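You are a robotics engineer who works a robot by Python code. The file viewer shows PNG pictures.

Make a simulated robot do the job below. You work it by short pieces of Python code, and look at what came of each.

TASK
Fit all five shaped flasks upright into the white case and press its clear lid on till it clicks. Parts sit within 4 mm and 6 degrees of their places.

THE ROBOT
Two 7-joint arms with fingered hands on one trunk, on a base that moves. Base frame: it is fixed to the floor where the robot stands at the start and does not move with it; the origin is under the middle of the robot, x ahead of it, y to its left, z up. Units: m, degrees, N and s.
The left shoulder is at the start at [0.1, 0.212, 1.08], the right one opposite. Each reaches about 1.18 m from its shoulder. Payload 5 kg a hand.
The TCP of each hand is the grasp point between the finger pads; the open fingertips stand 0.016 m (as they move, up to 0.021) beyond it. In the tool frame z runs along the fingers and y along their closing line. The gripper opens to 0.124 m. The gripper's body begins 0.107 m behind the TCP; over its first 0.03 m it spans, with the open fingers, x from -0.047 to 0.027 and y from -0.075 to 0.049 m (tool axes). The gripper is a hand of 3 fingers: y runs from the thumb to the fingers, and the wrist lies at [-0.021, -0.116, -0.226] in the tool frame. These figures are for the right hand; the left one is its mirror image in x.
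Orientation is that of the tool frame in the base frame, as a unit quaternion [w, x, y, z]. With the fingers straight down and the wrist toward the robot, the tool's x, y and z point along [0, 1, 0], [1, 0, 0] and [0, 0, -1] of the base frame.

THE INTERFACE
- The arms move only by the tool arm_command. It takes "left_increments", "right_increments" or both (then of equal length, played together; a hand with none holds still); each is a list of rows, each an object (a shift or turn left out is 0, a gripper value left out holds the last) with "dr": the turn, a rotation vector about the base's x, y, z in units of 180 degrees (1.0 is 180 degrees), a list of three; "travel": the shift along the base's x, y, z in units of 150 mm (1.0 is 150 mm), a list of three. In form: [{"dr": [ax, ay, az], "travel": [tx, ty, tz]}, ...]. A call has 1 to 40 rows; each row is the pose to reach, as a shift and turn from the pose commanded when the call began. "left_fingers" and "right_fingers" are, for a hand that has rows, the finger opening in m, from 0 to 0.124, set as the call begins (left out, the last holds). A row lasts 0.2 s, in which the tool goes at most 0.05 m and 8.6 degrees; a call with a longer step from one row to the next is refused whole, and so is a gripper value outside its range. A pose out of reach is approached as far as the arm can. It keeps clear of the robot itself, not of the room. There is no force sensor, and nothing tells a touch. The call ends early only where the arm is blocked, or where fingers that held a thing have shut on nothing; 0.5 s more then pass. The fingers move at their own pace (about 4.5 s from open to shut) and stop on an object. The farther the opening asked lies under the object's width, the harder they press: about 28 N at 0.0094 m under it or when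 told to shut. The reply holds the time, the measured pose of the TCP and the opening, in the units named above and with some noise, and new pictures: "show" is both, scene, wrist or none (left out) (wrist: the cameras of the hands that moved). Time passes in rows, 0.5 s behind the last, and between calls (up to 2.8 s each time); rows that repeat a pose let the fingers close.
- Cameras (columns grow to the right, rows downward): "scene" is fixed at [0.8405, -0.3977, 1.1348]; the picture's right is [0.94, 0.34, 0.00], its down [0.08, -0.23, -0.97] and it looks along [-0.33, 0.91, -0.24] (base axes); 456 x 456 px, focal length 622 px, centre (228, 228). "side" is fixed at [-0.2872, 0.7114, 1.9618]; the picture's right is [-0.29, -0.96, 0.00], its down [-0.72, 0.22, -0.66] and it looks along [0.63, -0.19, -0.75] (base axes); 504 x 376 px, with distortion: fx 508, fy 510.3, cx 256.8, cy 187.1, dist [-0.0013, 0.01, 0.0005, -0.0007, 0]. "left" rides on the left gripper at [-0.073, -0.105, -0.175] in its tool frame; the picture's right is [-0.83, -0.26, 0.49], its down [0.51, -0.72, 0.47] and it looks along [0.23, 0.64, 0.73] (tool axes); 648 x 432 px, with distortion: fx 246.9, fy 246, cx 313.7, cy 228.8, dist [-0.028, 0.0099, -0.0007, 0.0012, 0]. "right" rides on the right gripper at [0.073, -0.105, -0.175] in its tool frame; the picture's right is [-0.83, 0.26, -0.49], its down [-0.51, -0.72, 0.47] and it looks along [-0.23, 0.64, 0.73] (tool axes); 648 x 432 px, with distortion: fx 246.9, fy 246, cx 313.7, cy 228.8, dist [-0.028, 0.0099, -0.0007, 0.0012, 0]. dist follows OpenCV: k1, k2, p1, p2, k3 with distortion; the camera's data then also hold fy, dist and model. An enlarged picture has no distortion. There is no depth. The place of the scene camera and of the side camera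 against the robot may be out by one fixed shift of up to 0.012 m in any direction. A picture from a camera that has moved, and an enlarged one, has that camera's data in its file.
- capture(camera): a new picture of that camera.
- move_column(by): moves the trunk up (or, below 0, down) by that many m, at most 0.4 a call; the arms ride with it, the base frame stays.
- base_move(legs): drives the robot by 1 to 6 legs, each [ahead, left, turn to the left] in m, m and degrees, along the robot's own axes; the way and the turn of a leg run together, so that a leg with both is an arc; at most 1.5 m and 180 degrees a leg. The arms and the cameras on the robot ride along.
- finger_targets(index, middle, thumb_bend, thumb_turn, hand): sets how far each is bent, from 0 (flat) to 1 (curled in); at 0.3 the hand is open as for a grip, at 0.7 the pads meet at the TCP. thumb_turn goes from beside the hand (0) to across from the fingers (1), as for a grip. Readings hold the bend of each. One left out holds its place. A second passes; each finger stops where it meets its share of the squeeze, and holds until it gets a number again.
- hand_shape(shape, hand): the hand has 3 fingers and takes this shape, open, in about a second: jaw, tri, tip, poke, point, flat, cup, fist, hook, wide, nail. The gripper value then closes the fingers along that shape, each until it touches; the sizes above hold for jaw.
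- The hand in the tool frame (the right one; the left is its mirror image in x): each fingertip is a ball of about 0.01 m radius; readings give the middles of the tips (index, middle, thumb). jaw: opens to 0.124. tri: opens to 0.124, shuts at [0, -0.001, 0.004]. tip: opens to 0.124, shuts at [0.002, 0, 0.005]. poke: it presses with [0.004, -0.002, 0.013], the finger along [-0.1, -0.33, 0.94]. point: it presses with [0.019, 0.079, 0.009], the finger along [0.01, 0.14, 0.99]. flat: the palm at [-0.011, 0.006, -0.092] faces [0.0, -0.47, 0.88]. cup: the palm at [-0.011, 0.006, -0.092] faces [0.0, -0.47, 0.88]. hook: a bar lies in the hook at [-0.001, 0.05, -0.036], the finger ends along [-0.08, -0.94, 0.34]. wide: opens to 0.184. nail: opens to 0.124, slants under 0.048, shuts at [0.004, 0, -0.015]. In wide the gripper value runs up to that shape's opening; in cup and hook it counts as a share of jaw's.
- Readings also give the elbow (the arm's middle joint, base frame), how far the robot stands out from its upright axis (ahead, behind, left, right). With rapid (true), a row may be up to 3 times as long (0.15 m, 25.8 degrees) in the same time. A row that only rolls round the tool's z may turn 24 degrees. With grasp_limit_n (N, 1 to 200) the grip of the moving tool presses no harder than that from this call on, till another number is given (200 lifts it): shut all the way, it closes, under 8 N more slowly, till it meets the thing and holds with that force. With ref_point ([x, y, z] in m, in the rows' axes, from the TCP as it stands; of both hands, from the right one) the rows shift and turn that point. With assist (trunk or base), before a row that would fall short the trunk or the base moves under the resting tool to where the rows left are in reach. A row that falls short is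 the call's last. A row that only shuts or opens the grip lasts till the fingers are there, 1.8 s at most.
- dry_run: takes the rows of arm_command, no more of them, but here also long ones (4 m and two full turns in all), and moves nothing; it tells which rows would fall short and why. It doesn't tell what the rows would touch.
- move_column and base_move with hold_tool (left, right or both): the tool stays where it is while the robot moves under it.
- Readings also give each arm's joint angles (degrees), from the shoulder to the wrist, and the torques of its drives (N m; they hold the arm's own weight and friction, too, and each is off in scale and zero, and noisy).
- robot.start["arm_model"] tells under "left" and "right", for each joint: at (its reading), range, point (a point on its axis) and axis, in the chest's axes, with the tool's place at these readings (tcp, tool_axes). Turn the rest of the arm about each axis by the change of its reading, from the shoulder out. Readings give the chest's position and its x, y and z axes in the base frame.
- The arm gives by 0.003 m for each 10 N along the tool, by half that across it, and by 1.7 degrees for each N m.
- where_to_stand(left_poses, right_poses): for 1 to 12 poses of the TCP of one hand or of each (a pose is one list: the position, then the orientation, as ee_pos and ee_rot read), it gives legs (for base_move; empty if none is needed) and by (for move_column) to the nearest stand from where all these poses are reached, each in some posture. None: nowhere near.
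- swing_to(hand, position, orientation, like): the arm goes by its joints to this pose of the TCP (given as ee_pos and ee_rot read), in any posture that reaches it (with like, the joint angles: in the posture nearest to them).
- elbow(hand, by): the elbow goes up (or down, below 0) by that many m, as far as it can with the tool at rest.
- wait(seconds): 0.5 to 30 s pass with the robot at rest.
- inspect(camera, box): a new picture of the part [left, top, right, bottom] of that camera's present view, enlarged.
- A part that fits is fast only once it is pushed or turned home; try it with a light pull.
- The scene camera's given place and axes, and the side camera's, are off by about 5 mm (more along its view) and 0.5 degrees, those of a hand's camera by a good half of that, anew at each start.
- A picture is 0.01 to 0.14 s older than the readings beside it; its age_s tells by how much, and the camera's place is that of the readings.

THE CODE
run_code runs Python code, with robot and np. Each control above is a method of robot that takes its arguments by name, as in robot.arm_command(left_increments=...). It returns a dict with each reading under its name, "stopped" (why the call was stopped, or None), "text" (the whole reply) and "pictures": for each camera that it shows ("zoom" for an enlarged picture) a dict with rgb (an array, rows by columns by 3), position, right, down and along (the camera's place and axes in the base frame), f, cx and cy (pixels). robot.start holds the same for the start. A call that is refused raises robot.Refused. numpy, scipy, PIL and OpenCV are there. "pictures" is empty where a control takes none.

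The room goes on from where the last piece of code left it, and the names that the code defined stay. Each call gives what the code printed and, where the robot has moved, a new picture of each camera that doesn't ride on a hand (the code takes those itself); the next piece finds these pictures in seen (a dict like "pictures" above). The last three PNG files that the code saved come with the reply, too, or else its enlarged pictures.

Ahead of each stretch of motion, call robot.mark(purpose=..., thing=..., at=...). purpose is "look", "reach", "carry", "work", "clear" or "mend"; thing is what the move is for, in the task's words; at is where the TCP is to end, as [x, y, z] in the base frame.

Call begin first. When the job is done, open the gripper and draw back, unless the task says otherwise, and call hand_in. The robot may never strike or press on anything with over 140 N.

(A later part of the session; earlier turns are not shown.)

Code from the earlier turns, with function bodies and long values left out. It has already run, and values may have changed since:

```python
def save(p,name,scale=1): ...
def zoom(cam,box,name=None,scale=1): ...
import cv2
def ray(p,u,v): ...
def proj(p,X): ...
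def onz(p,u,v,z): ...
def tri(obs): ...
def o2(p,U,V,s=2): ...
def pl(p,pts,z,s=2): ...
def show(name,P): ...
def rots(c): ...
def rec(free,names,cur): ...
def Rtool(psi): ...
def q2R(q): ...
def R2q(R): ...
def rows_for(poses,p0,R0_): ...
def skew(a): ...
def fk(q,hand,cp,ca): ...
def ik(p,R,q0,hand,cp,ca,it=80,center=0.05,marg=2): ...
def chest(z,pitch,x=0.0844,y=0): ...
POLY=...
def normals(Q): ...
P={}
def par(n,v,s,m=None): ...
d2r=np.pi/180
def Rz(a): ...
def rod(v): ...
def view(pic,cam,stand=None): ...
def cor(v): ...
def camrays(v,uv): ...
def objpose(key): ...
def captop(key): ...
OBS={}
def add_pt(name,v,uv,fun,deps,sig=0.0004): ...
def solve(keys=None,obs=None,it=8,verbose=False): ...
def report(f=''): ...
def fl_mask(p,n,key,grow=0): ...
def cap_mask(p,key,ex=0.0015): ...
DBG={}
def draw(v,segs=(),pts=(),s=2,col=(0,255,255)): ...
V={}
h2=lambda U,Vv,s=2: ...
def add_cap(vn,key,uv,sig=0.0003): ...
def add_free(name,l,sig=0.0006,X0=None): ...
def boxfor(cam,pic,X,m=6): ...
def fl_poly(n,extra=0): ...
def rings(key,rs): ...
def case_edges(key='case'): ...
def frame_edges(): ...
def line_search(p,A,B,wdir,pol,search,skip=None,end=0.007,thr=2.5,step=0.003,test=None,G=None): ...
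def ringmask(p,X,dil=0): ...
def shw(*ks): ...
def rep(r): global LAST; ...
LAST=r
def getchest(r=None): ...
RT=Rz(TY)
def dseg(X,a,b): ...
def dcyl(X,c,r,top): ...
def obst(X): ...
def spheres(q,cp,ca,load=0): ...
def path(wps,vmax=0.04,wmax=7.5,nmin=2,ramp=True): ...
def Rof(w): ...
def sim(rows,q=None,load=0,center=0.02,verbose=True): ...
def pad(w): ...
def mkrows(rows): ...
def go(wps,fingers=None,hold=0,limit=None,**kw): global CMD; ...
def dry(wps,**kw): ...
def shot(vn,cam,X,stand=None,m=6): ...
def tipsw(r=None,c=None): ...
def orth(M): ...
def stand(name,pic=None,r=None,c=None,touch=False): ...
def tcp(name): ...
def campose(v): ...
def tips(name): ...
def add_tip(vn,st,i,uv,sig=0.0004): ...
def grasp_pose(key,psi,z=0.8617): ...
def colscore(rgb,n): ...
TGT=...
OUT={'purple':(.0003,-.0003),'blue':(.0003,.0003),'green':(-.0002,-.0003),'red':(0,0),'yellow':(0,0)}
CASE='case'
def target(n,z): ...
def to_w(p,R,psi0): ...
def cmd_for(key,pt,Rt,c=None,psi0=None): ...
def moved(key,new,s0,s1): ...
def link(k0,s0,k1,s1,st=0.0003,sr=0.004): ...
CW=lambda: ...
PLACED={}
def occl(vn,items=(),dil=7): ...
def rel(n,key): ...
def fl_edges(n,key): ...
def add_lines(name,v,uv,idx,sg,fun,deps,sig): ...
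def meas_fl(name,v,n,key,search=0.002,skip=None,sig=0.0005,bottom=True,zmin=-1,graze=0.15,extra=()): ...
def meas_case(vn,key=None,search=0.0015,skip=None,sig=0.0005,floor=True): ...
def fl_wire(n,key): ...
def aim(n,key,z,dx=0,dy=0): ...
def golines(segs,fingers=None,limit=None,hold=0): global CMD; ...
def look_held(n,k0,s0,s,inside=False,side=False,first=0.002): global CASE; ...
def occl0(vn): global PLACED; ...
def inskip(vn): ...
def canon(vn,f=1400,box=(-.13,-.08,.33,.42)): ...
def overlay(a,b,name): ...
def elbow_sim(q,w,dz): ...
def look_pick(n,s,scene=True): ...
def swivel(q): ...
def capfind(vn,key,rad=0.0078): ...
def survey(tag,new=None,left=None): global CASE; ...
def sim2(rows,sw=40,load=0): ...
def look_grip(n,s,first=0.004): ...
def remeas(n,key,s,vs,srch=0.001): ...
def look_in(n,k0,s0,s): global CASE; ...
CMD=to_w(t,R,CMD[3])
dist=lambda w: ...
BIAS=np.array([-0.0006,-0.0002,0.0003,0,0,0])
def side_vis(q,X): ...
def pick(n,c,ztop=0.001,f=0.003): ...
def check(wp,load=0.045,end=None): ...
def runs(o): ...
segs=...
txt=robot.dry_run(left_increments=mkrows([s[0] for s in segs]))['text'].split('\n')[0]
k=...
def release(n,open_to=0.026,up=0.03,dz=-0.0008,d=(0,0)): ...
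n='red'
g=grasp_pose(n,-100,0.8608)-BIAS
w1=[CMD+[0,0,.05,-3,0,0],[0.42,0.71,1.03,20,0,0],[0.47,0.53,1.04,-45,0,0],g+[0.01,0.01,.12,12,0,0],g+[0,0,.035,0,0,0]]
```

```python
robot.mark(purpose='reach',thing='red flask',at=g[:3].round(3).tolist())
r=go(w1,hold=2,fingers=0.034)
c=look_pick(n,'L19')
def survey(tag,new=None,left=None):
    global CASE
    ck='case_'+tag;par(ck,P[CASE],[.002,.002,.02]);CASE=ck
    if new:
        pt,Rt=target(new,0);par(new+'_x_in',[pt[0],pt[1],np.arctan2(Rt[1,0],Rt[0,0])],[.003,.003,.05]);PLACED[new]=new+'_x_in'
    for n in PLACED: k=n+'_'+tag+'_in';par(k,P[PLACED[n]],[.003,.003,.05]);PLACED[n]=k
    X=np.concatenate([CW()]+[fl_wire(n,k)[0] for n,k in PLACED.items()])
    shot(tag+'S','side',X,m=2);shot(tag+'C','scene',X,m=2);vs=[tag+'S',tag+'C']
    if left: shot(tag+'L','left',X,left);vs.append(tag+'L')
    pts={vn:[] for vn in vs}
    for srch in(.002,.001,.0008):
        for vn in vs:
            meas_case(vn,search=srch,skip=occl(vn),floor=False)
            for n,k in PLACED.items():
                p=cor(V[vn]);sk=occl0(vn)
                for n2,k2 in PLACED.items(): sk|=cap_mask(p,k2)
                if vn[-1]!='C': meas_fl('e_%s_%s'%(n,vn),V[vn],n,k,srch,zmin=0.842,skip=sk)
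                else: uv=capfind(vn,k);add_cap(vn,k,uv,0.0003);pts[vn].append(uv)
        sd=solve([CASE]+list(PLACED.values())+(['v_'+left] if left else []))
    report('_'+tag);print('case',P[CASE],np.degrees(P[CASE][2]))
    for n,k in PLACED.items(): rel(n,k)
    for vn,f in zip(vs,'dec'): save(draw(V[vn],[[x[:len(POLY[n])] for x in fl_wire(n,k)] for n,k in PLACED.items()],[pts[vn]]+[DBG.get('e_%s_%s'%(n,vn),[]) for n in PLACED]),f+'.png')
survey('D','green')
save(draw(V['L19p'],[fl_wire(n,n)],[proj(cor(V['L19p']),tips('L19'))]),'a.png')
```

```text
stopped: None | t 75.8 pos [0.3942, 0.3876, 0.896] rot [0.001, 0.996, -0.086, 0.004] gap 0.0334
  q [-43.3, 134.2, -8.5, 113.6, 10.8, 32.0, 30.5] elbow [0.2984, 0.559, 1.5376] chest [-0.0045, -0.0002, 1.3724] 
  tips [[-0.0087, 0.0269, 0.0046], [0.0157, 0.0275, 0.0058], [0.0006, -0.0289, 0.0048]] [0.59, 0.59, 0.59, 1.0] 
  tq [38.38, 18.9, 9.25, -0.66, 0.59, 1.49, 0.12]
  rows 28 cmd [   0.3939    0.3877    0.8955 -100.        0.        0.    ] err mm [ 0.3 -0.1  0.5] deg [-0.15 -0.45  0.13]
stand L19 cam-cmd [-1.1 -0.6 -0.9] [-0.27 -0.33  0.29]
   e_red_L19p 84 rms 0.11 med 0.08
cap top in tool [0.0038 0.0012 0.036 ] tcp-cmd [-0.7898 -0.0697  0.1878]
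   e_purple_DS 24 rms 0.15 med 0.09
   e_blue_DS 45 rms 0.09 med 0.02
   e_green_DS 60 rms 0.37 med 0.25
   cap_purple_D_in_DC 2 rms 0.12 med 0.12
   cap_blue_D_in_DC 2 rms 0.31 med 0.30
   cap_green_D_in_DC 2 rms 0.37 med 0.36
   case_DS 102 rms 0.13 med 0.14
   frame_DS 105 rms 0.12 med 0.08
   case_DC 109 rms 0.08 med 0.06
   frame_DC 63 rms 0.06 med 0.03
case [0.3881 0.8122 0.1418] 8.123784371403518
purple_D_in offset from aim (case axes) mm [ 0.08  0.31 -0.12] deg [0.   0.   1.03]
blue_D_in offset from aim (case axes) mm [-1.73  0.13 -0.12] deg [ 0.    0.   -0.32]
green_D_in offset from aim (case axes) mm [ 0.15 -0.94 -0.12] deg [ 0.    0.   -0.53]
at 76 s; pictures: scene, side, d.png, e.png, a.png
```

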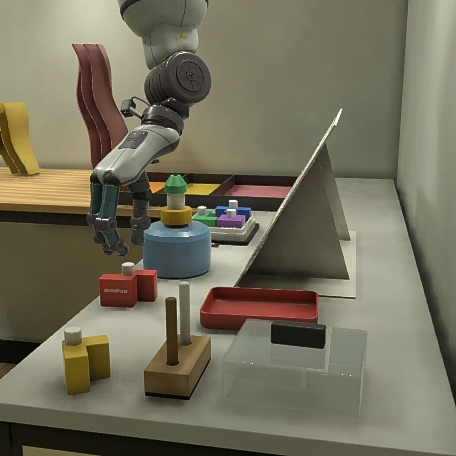

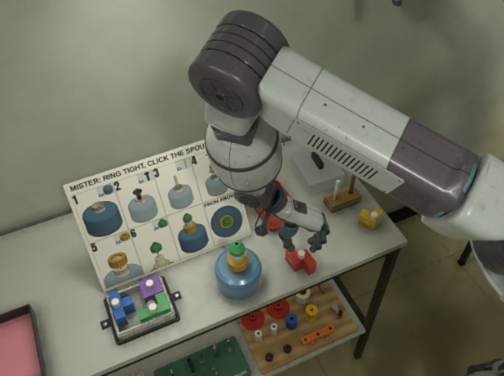

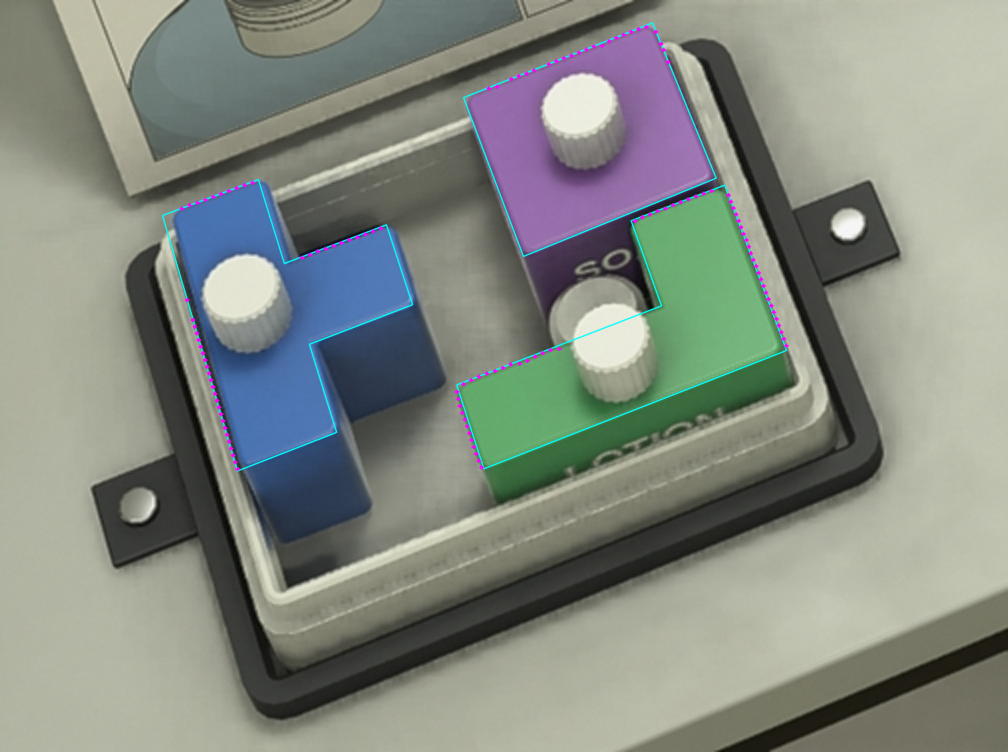

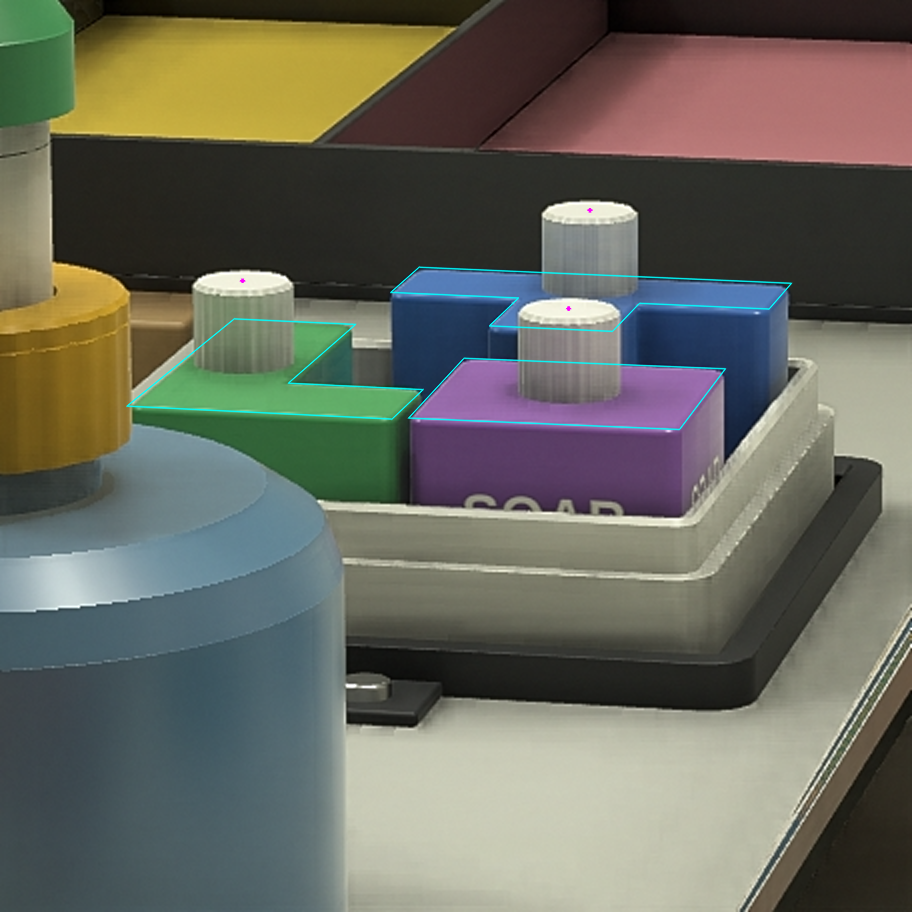

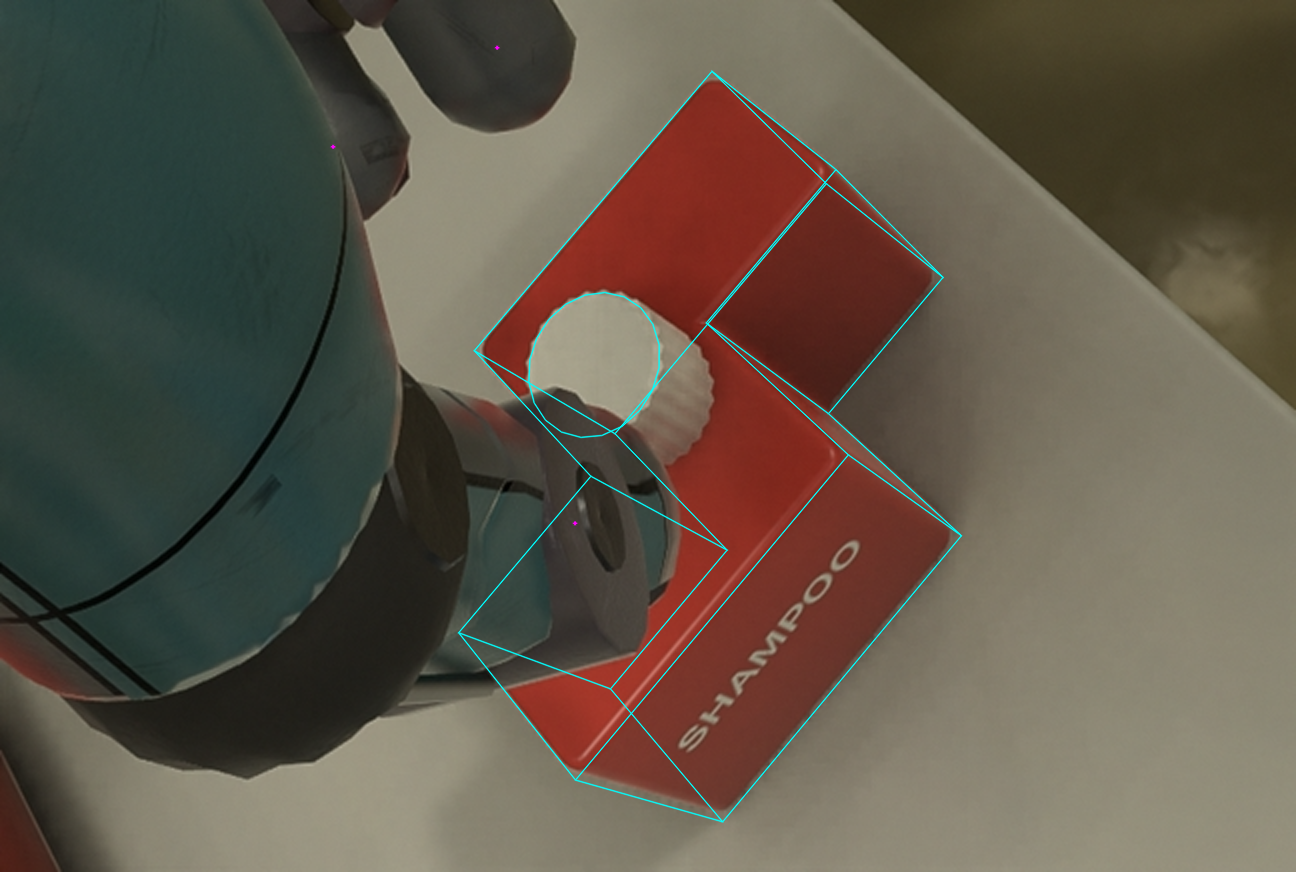

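```python
txt=robot.dry_run(left_increments=mkrows([CMD-[0,0,.035,0,0,0]]))['text'].split('\n')[0];print(txt);assert txt.startswith('every')
GO=np.array([0.0038,0.0006,0])
r=pick(n,c)
k=look_grip(n,'L20')
# best free place for the red flask among its neighbours
def outline(n,x,y,a,step=0.001):
    r=0.002;Q=fl_poly(n);pts=[]
    for i in range(len(Q)):
        A,B=Q[i],Q[(i+1)%len(Q)];L=np.linalg.norm(B-A);s=np.linspace(r*.5,L-r*.5,int(L/step));pts.append(A+(B-A)*s[:,None]/L)
    return np.concatenate(pts)@Rz(a)[:2,:2].T+[x,y]
def sdist(X,Q):
    d=np.min([dseg(X,Q[i],Q[(i+1)%len(Q)]) for i in range(len(Q))],0)
    ins=np.array([cv2.pointPolygonTest((Q*1000).astype(np.float32),(float(x*1000),float(y*1000)),False)>0 for x,y in X]);return np.where(ins,-d,d)
def incase(key):
    t,R=objpose(CASE);p,Q=objpose(key);M=R.T@Q;return (*(R.T@(p-t))[:2],np.arctan2(M[1,0],M[0,0]))
def gaps(n,x,y,a):
    X=outline(n,x,y,a,0.002);A,B=P['cdim'][:2];o={'far':A-X[:,0].max(),'near':A+X[:,0].min(),'left':B-X[:,1].max(),'right':B+X[:,1].min(),'post':np.hypot(X[:,0]+.013,X[:,1]+.026).min()-.0115}
    for m,kk in PLACED.items():
        if m!=n: xx,yy,aa=incase(kk);o[m]=sdist(X,fl_poly(m)@Rz(aa)[:2,:2].T+[xx,yy]).min()
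    return {a:round(b*1000,2) for a,b in o.items() if b<0.006}
def bestfit(n):
    best=None;a0=TGT[n][2]*d2r;c0=np.array(TGT[n][:2])+Rz(a0)[:2,:2]@P['off_'+n]
    for dx in np.arange(-12,13,2)*1e-4:
        for dy in np.arange(-12,13,2)*1e-4:
            for da in(-.6,-.3,0,.3,.6):
                g_=gaps(n,c0[0]+dx,c0[1]+dy,a0+da*d2r);s=-sum(np.exp(-4*v) for v in g_.values())
                if best is None or s>best[0]:best=(s,dx,dy,da,g_)
    return best
b=bestfit('red');print(b)
```

```text
every row is in reach
stopped: None | t 77.1 pos [0.3947, 0.3865, 0.861] rot [0.0, 0.996, -0.085, 0.003] gap 0.0334
  q [-48.8, 132.9, -5.1, 111.1, 10.7, 30.6, 29.5] elbow [0.309, 0.5632, 1.5074] chest [-0.0044, -0.0, 1.3723] 
  tips [[-0.0087, 0.0269, 0.0046], [0.0157, 0.0275, 0.0058], [0.0006, -0.0289, 0.0048]] [0.59, 0.59, 0.59, 1.0] 
  tq [38.43, 16.5, 9.05, -0.8, 0.45, 1.63, 0.13]
  rows 4 cmd [   0.3938    0.3871    0.8605 -100.        0.        0.    ] err mm [ 0.9 -0.6  0.5] deg [-0.03 -0.34  0.24]
stopped: None | t 79.0 pos [0.3945, 0.3864, 0.8611] rot [0.001, 0.996, -0.087, 0.004] gap 0.0081
  q [-48.8, 132.9, -5.1, 111.1, 10.7, 30.6, 29.5] elbow [0.309, 0.5632, 1.5074] chest [-0.0048, -0.0002, 1.3723] 
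  tips [[-0.0089, 0.0123, 0.0051], [0.0164, 0.0142, 0.0048], [-0.0015, -0.0146, 0.0043]] [0.68, 0.67, 0.68, 1.0] 
  tq [37.28, 16.72, 9.64, -1.26, 0.42, 1.45, 0.08]
  rows 1 cmd [   0.3938    0.3871    0.8605 -100.        0.        0.    ] err mm [ 0.7 -0.7  0.6] deg [-0.15 -0.45  0.02]
stand L20 cam-cmd [-0.1 -0.7  0.5] [-0.26 -0.3   0.26]
[92, 109] [0.3971 0.3837 0.8005] [ 0.36    0.1366 16.3711] sd [0.2492 0.411  0.1705 0.3007 0.2553 0.1825]
   e_red_L20f 92 rms 0.09 med 0.05
   e_red_L20C 109 rms 0.12 med 0.08
cap in tool [0.0038 0.0023 0.0017]
(np.float64(-0.15014114631149567), np.float64(-0.0006000000000000001), np.float64(-0.0008), 0, {'near': np.float64(0.93), 'left': np.float64(2.08), 'post': np.float64(1.5), 'purple': np.float64(3.07), 'blue': np.float64(0.74), 'green': np.float64(0.66)})
at 79 s; pictures: scene, side, a.png, b.png
```

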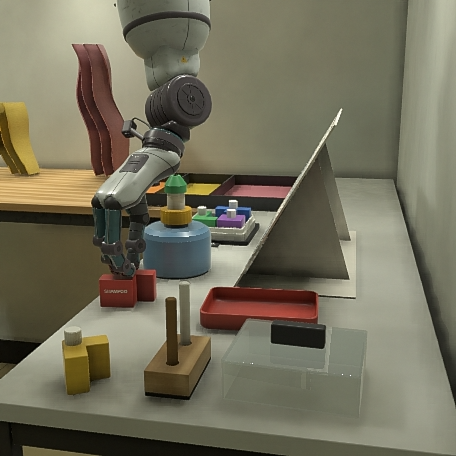

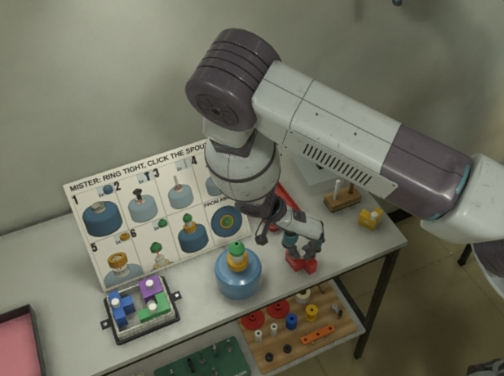

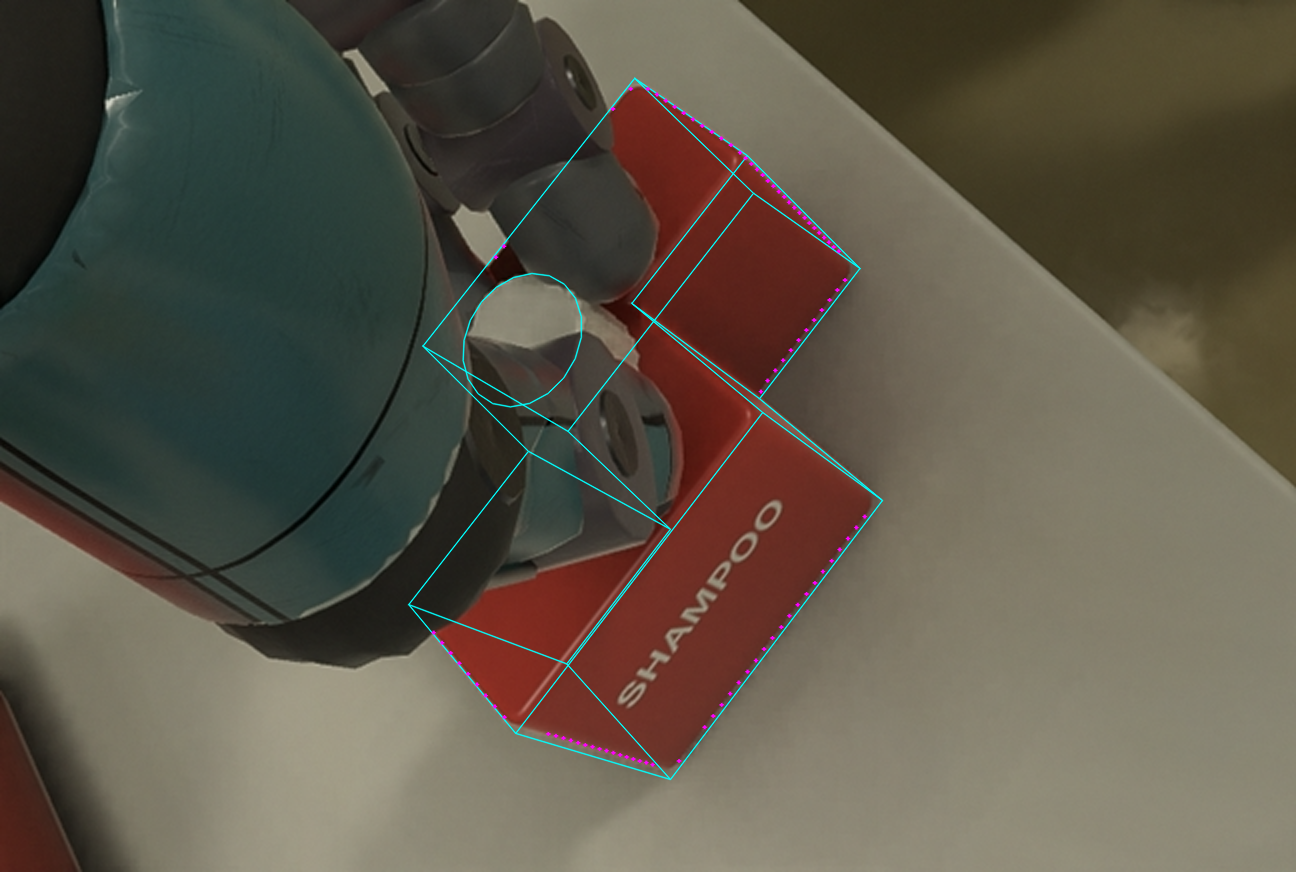

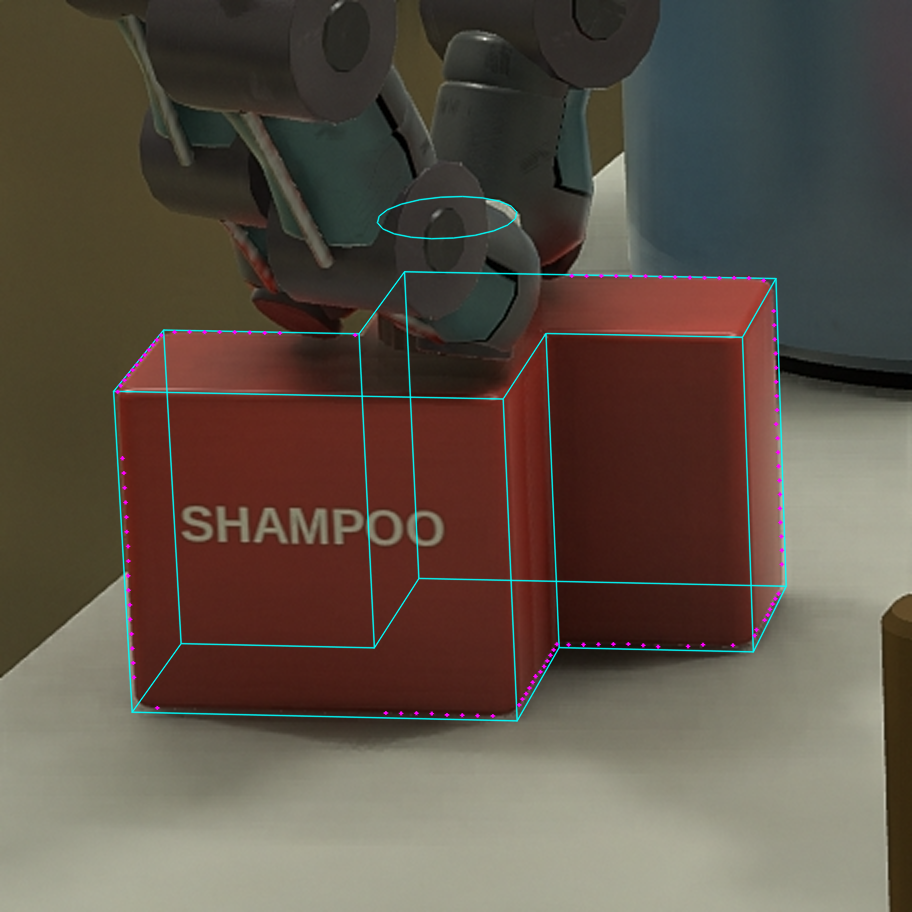

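```python
OUT['red']=(-.0006,-.0003)
h=cmd_for(k,*target(n,0.8525),psi0=-18);print(h)
wp=[CMD+[0,0,.035,0,0,0],CMD+[.025,.01,.125,6,0,0],[0.485,0.53,1.06,-70,0,0],[0.40,0.76,1.04,-38,h[4],h[5]],h+[0,0,.05,0,0,0],h]
if check(wp,end=h-[0,0,.05,0,0,0]):
    robot.mark(purpose='carry',thing='red flask',at=[round(h[0],3),round(h[1],3),0.866])
    r=go(wp,hold=2)
    k=look_held(n,k,'L20','L21',side=True,first=0.003)
    for vn,f in(('L21S','d'),('L21c','a'),('L21C','b')): save(draw(V[vn],[fl_wire(n,k)],[DBG.get('e_%s_%s'%(n,vn),[]),DBG.get('case_'+vn,[]),DBG.get('frame_'+vn,[])]),f+'.png')
```

```text
[  0.3547   0.8306   0.9126 -18.2473   0.0835  -0.3759]
21 rows; margin 15 err 0.0000 {'card': (0.095, 'load', 9), 'mister': (0.033, 'load', 9), 'rods': (0.183, 'load', 3), 'wall': (0.282, 'w6b', 8)} q [  7. 106. -58.  80.  16.  34.  68.] elbow [0.04 0.68 1.47]
swivel 45 {'card': (0.095, 'load', 9), 'mister': (0.033, 'load', 9), 'rods': (0.183, 'load', 3), 'wall': (0.288, 'w6a', 8)}
every row is in reach
stopped: None | t 83.8 pos [0.354, 0.8308, 0.9126] rot [0.003, 0.81, 0.586, 0.004] gap 0.0086
  q [-7.2, 108.6, -51.0, 79.8, 29.9, 36.6, 59.3] elbow [0.0737, 0.6712, 1.4813] chest [-0.0047, -0.0001, 1.3725] 
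  tips [[-0.0096, 0.0129, 0.0041], [0.0156, 0.0132, 0.005], [-0.0005, -0.0146, 0.0025]] [0.69, 0.68, 0.67, 1.0] 
  tq [17.05, 55.97, 10.6, -5.98, 1.08, 1.06, 0.11]
  rows 23 cmd [  0.3547   0.8306   0.9126 -18.2473   0.0835  -0.3759] err mm [-0.7  0.2  0. ] deg [-0.09 -0.2   0.02]
stand L21 cam-cmd [ 0.7 -0.1 -0.9] [-0.15 -0.27  0.08]
[86, 55, 28, (85, 91)] sd [0.1278 0.163  0.1091 0.2682 0.3981 0.2131]
   e_red_L21f 86 rms 0.13 med 0.13
   e_red_L21C 55 rms 0.26 med 0.11
   e_red_L21S 28 rms 0.14 med 0.12
   case_L21c 85 rms 0.12 med 0.09
   frame_L21c 91 rms 0.20 med 0.22
case [0.3881 0.8122 0.1418] 8.123784371403518
red_L21 offset from aim (case axes) mm [-2.36 -2.06 47.01] deg [-1.91  1.64  1.93]
cap in tool [0.0041 0.0022 0.0015] tcp-cmd [-0.6133 -0.1428 -0.1504]
at 84 s; pictures: scene, side, d.png, a.png, b.png
```

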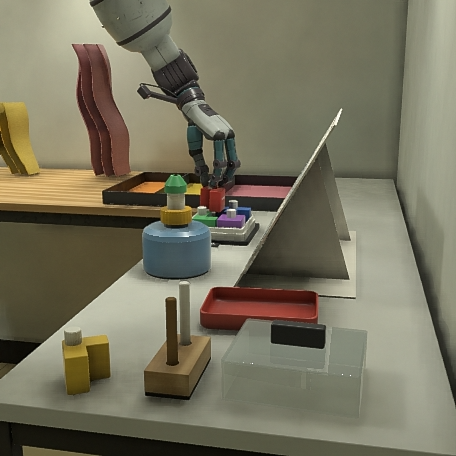

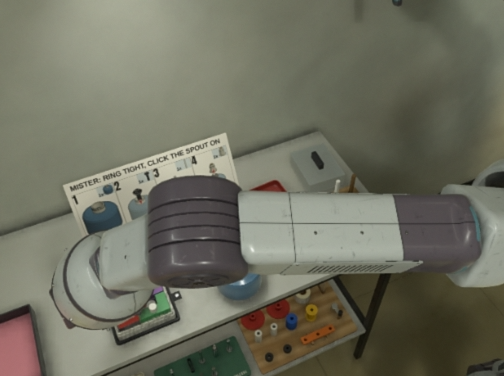

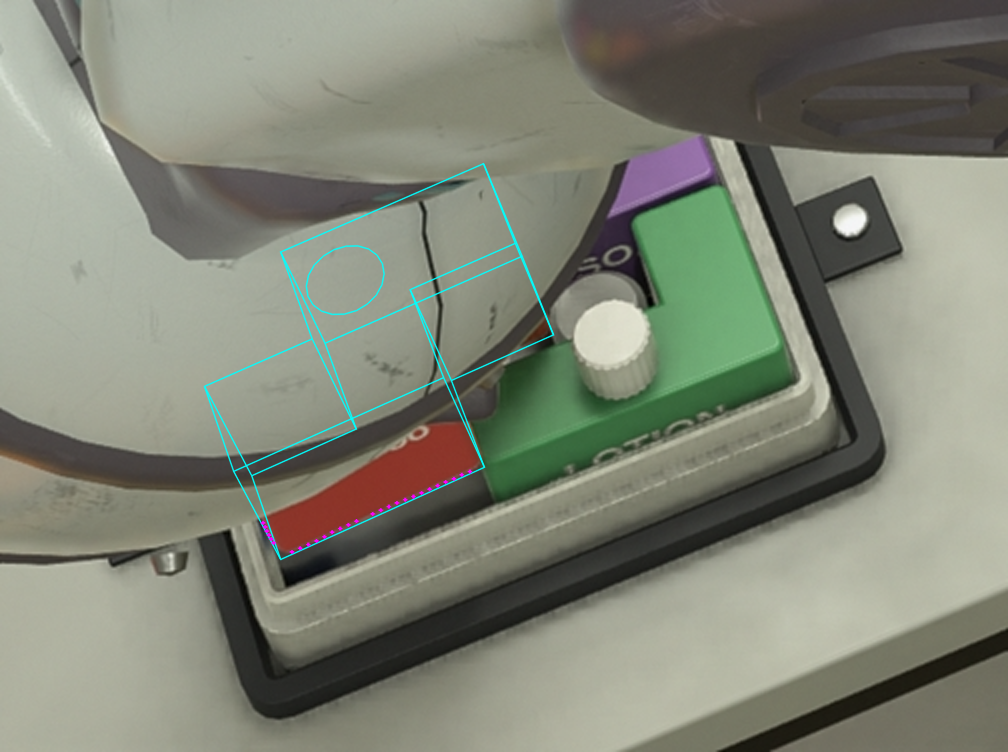

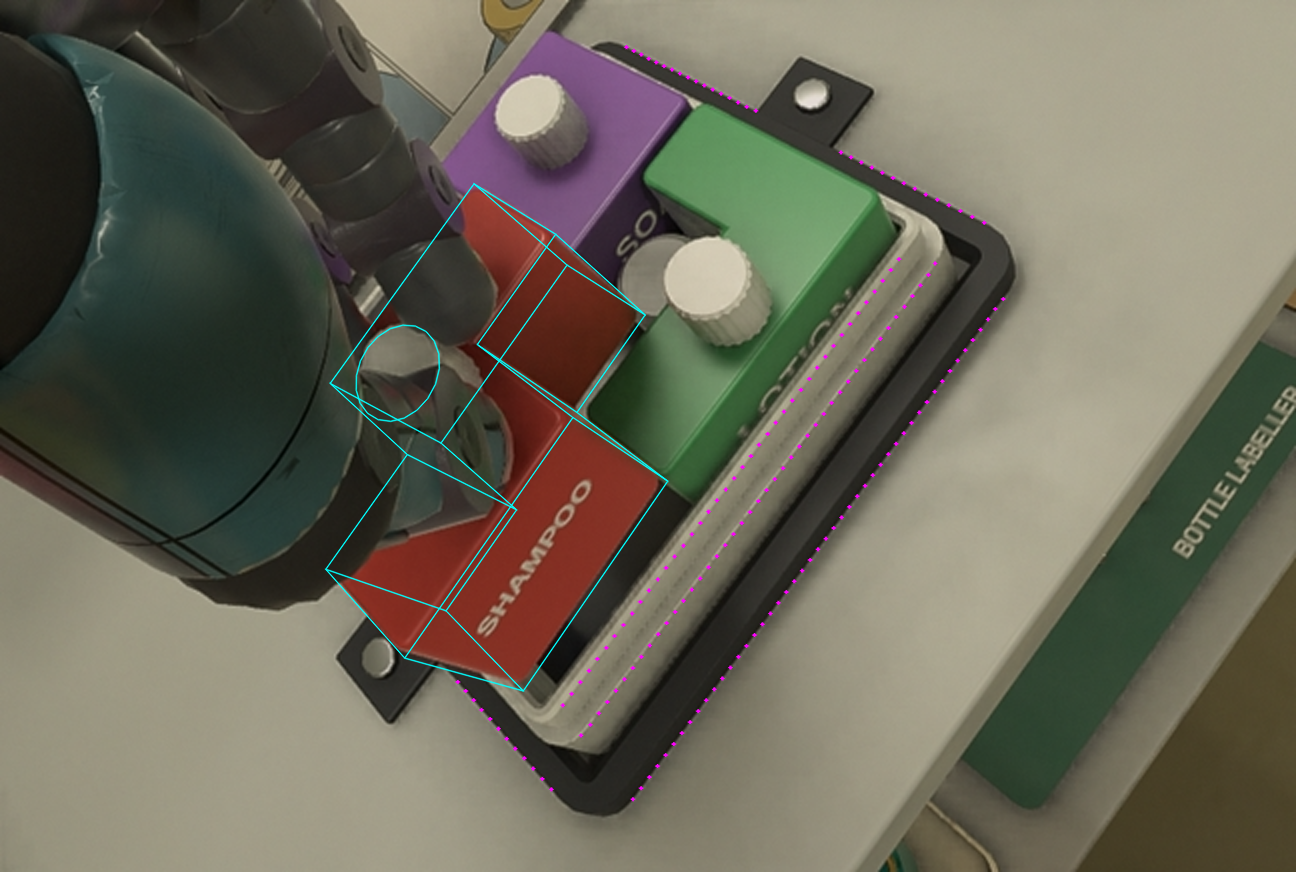

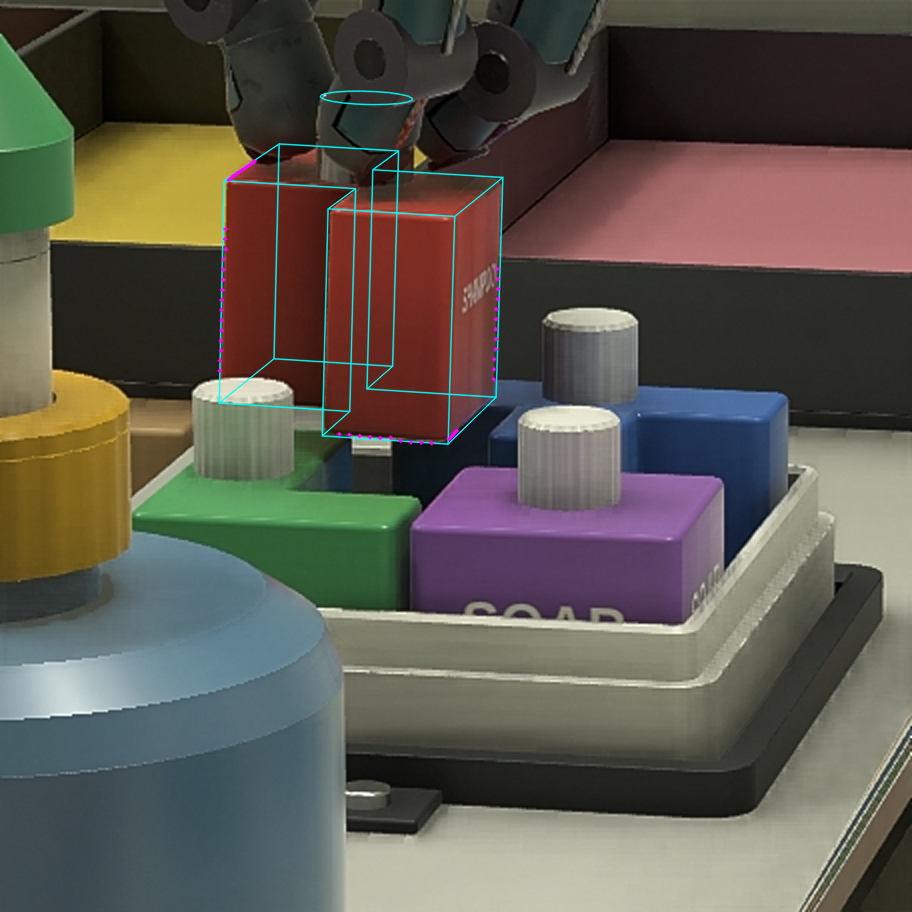

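```python
def meas_neigh(s,n,key,srch=0.001):
    vn=s+'c';p=cor(V[vn]);global PLACED
    keep=PLACED;PLACED={};sk=occl(vn,[(n,key)]);PLACED=keep
    for n2,k2 in PLACED.items(): sk|=cap_mask(p,k2)
    return [meas_fl('e_%s_%s'%(n2,vn),V[vn],n2,k2,srch,zmin=0.842,skip=sk) for n2,k2 in PLACED.items()]
for srch in(.0015,.001):
    print(remeas(n,k,'L21',['L21f','L21C','L21S'],srch),meas_neigh('L21',n,k,srch));sd=solve()
report('_L21');rel(n,k)
for n_,k_ in PLACED.items(): rel(n_,k_)
print(P['dim']*1000,P['cdim']*1000);print(bestfit('red'))
```

```text
[84, 54, 29, (85, 90)] [22, 0, 40]
[88, 57, 29, (85, 91)] [29, 0, 39]
   e_red_L21f 88 rms 0.13 med 0.11
   e_red_L21C 57 rms 0.22 med 0.10
   e_red_L21S 29 rms 0.17 med 0.12
   e_purple_L21c 29 rms 0.21 med 0.14
   e_green_L21c 39 rms 0.22 med 0.21
   case_L21c 85 rms 0.07 med 0.08
   frame_L21c 91 rms 0.14 med 0.15
red_L21 offset from aim (case axes) mm [-2.39 -2.16 47.04] deg [-1.88  1.7   1.89]
purple_D_in offset from aim (case axes) mm [ 0.06 -0.05 -0.14] deg [0.   0.   1.85]
blue_D_in offset from aim (case axes) mm [-1.74  0.15 -0.14] deg [ 0.    0.   -0.32]
green_D_in offset from aim (case axes) mm [ 0.16 -0.7  -0.14] deg [ 0.    0.   -0.31]
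[26.0036  0.7217 43.8613  0.908   9.     15.8689  2.033   3.1376] [52.7287 65.5232 31.6886  2.8484  4.1604 21.5451  6.3448  0.9731]
(np.float64(-0.19108565224419777), np.float64(-0.0006000000000000001), np.float64(-0.0008), 0, {'near': np.float64(0.85), 'left': np.float64(2.04), 'post': np.float64(1.42), 'purple': np.float64(3.16), 'blue': np.float64(0.6), 'green': np.float64(0.69)})
at 84 s; pictures: none, as the robot has not moved
```

```python
OUT['red']=(-.0006,-.0004)
r=golines([(aim(n,k,0.8515),2),(aim(n,k,0.8492),1)],hold=2)
k0=k
k=look_held(n,k,'L21','L22',side=True,first=0.0015)
meas_neigh('L22',n,k);link(k0,'L21',k,'L22',0.0001,0.002);sd=solve([k,k0,'v_L21','v_L22']);rel(n,k);print(gaps(n,*incase(k)))
overlay('L21f','L22f','c.png')
```

```text
stopped: None | t 84.8 pos [0.3545, 0.8306, 0.9107] rot [-0.006, 0.82, 0.572, 0.025] gap 0.0086
  q [-4.6, 108.3, -52.8, 81.1, 30.6, 35.0, 54.9] elbow [0.0679, 0.6747, 1.4833] chest [-0.0047, -0.0, 1.3725] 
  tips [[-0.0096, 0.0129, 0.0041], [0.0156, 0.0132, 0.005], [-0.0005, -0.0146, 0.0025]] [0.69, 0.68, 0.67, 1.0] 
  tq [15.4, 56.5, 12.01, -6.19, 0.86, 1.24, 0.11]
  rows 5 cmd [  0.3552   0.8309   0.9103 -20.1457   2.1482  -1.8339] err mm [-0.7 -0.3  0.4] deg [ 0.06 -0.12 -0.06]
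stand L22 cam-cmd [-0.4  0.1  1.5] [-0.   -0.25  0.09]
[90, 58, 9, (85, 90)] sd [0.1296 0.2104 0.1178 0.2791 0.3729 0.2296]
   e_red_L22f 90 rms 0.16 med 0.10
   e_red_L22C 58 rms 0.25 med 0.15
   e_red_L22S 9 rms 0.09 med 0.12
   case_L22c 85 rms 0.08 med 0.09
   frame_L22c 90 rms 0.11 med 0.11
case [0.3881 0.8122 0.142 ] 8.133282811796184
red_L22 offset from aim (case axes) mm [ 0.02  0.16 45.05] deg [ 0.59 -0.46  0.05]
cap in tool [0.0038 0.0021 0.0014] tcp-cmd [-0.742  -0.5232 -0.017 ]
red_L22 offset from aim (case axes) mm [-0.04 -0.19 45.04] deg [ 0.37 -0.22  0.04]
{'near': np.float64(0.78), 'left': np.float64(1.83), 'post': np.float64(1.64), 'purple': np.float64(3.31), 'blue': np.float64(0.62), 'green': np.float64(0.65)}
at 85 s; pictures: scene, side, a.png, b.png, c.png
```

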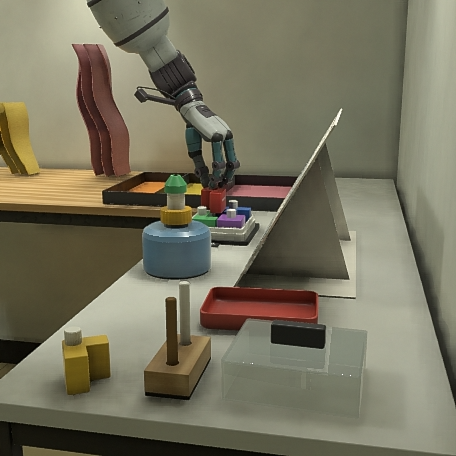

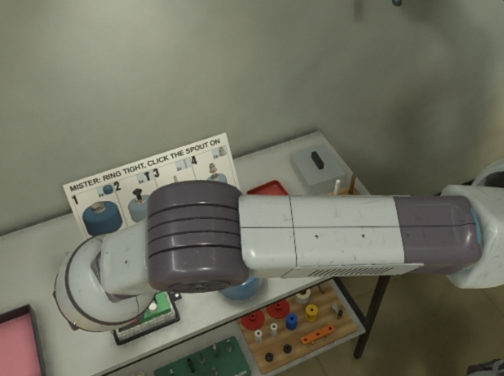

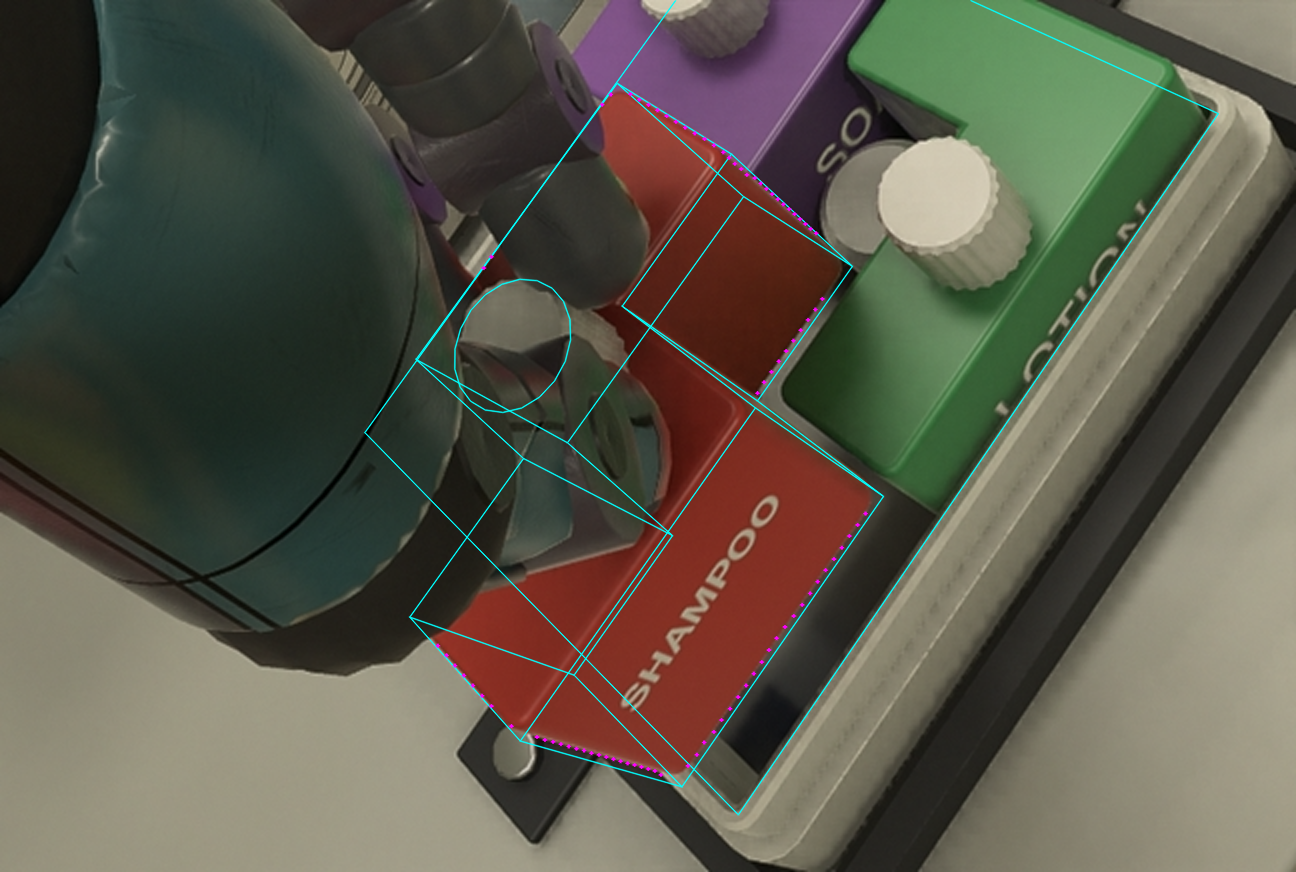

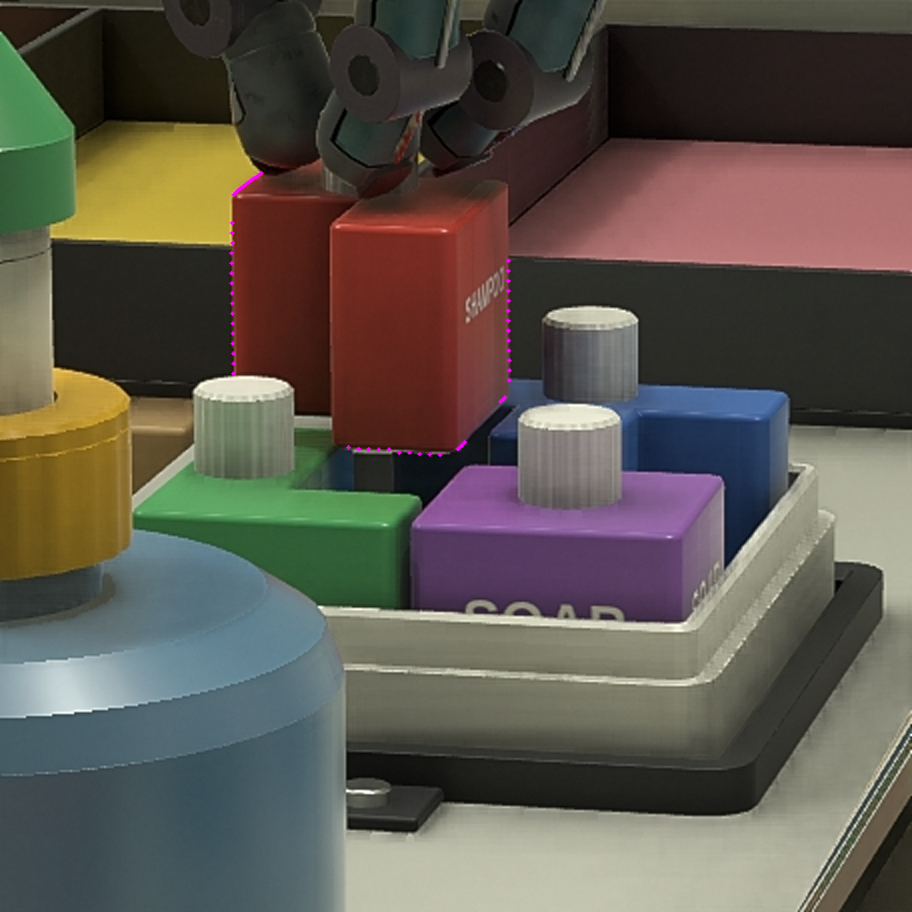

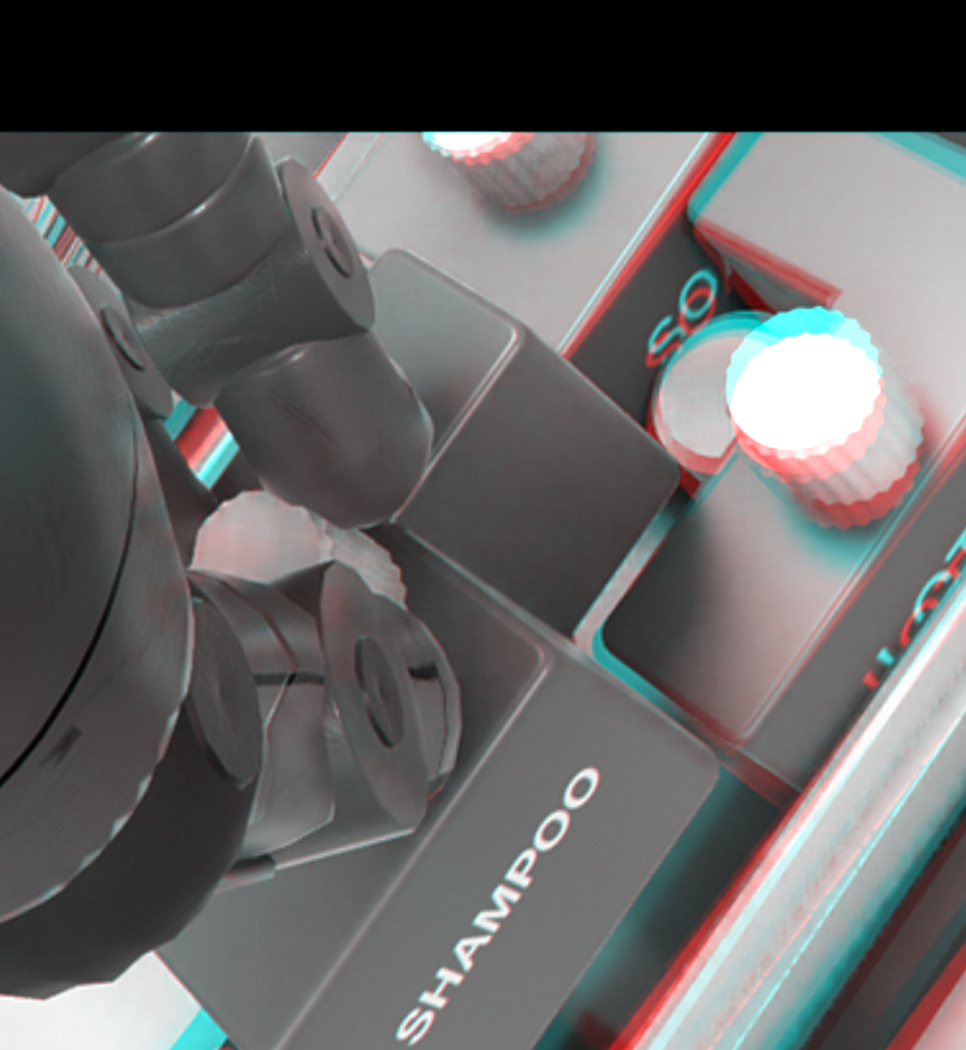

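```python
def insert(n,k,zs=((0.841,3),(0.825,4),(0.8040,4)),dx=0,dy=0):
    ws=[(aim(n,k,z,dx,dy),m) for z,m in zs];tq0=np.array(LAST['left_joint torques']);tp0=np.array(LAST['left_fingertips'])
    for w,m in ws:
        r=golines([(w,m)])
        ez=r['left_ee_pos'][2]-CMD[2];dt=np.abs(np.array(r['left_fingertips'])-tp0).max();dq=np.abs(np.array(r['left_joint torques'])-tq0).max()
        if r['stopped'] or ez>0.002 or dt>0.003 or dq>4: print('CAUGHT?',ez,dt,dq);return False
    return True
print(insert(n,k))
k=look_in(n,k,'L22','L23')
```

```text
stopped: None | t 86.0 pos [0.3548, 0.8311, 0.9021] rot [-0.002, 0.82, 0.572, 0.024] gap 0.0086
  q [-5.2, 107.2, -52.1, 80.1, 30.1, 35.4, 55.2] elbow [0.0648, 0.6755, 1.4766] chest [-0.0048, -0.0002, 1.3725] 
  tips [[-0.0096, 0.0129, 0.0041], [0.0156, 0.0132, 0.005], [-0.0005, -0.0146, 0.0025]] [0.69, 0.68, 0.67, 1.0] 
  tq [15.31, 56.09, 12.43, -5.83, 0.88, 1.2, 0.1]
  rows 3 cmd [  0.3554   0.8315   0.902  -20.1783   1.7495  -1.6728] err mm [-0.6 -0.4  0.1] deg [ 0.01 -0.45 -0.03]
stopped: None | t 87.2 pos [0.3552, 0.8307, 0.8848] rot [-0.002, 0.82, 0.572, 0.024] gap 0.0077
  q [-6.0, 105.4, -50.9, 79.0, 29.0, 34.9, 55.3] elbow [0.0598, 0.6801, 1.4592] chest [-0.0047, 0.0001, 1.3725] 
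  tips [[-0.0077, 0.0116, 0.0036], [0.0151, 0.0141, 0.0055], [0.0003, -0.0149, 0.004]] [0.69, 0.67, 0.68, 1.0] 
  tq [16.35, 57.01, 11.19, -5.83, 1.03, 1.13, 0.01]
  rows 4 cmd [  0.3554   0.8315   0.886  -20.1783   1.7495  -1.6728] err mm [-0.2 -0.8 -1.2] deg [ 0.01 -0.45 -0.03]
stopped: None | t 88.4 pos [0.3538, 0.8313, 0.8655] rot [-0.002, 0.819, 0.573, 0.024] gap 0.0077
  q [-7.2, 102.8, -48.8, 77.2, 27.0, 34.3, 55.8] elbow [0.0598, 0.6809, 1.4386] chest [-0.0047, -0.0, 1.3725] 
  tips [[-0.0082, 0.0136, 0.0054], [0.016, 0.0126, 0.0054], [0.0002, -0.0137, 0.0031]] [0.69, 0.67, 0.67, 1.0] 
  tq [15.11, 55.56, 12.91, -5.52, 0.83, 0.94, 0.11]
  rows 4 cmd [  0.3554   0.8315   0.865  -20.1783   1.7495  -1.6728] err mm [-1.6 -0.2  0.5] deg [ 0.01 -0.45  0.13]
True
stand L23 cam-cmd [-0.5 -0.4  0.5] [-0.1  -0.56  0.1 ]
   case_L23c 51 rms 0.14 med 0.10
   frame_L23c 67 rms 0.10 med 0.10
   case_L23C 101 rms 0.11 med 0.05
   frame_L23C 64 rms 0.05 med 0.04
case [0.3881 0.8121 0.144 ] 8.252787143832288
red_L23 offset from aim (case axes) mm [0.21 0.17 0.46] deg [-0.25 -0.33 -0.08]
tcp-cmd [-0.895  -0.5101  0.6828]
at 88 s; pictures: scene, side, a.png, b.png, c.png
```

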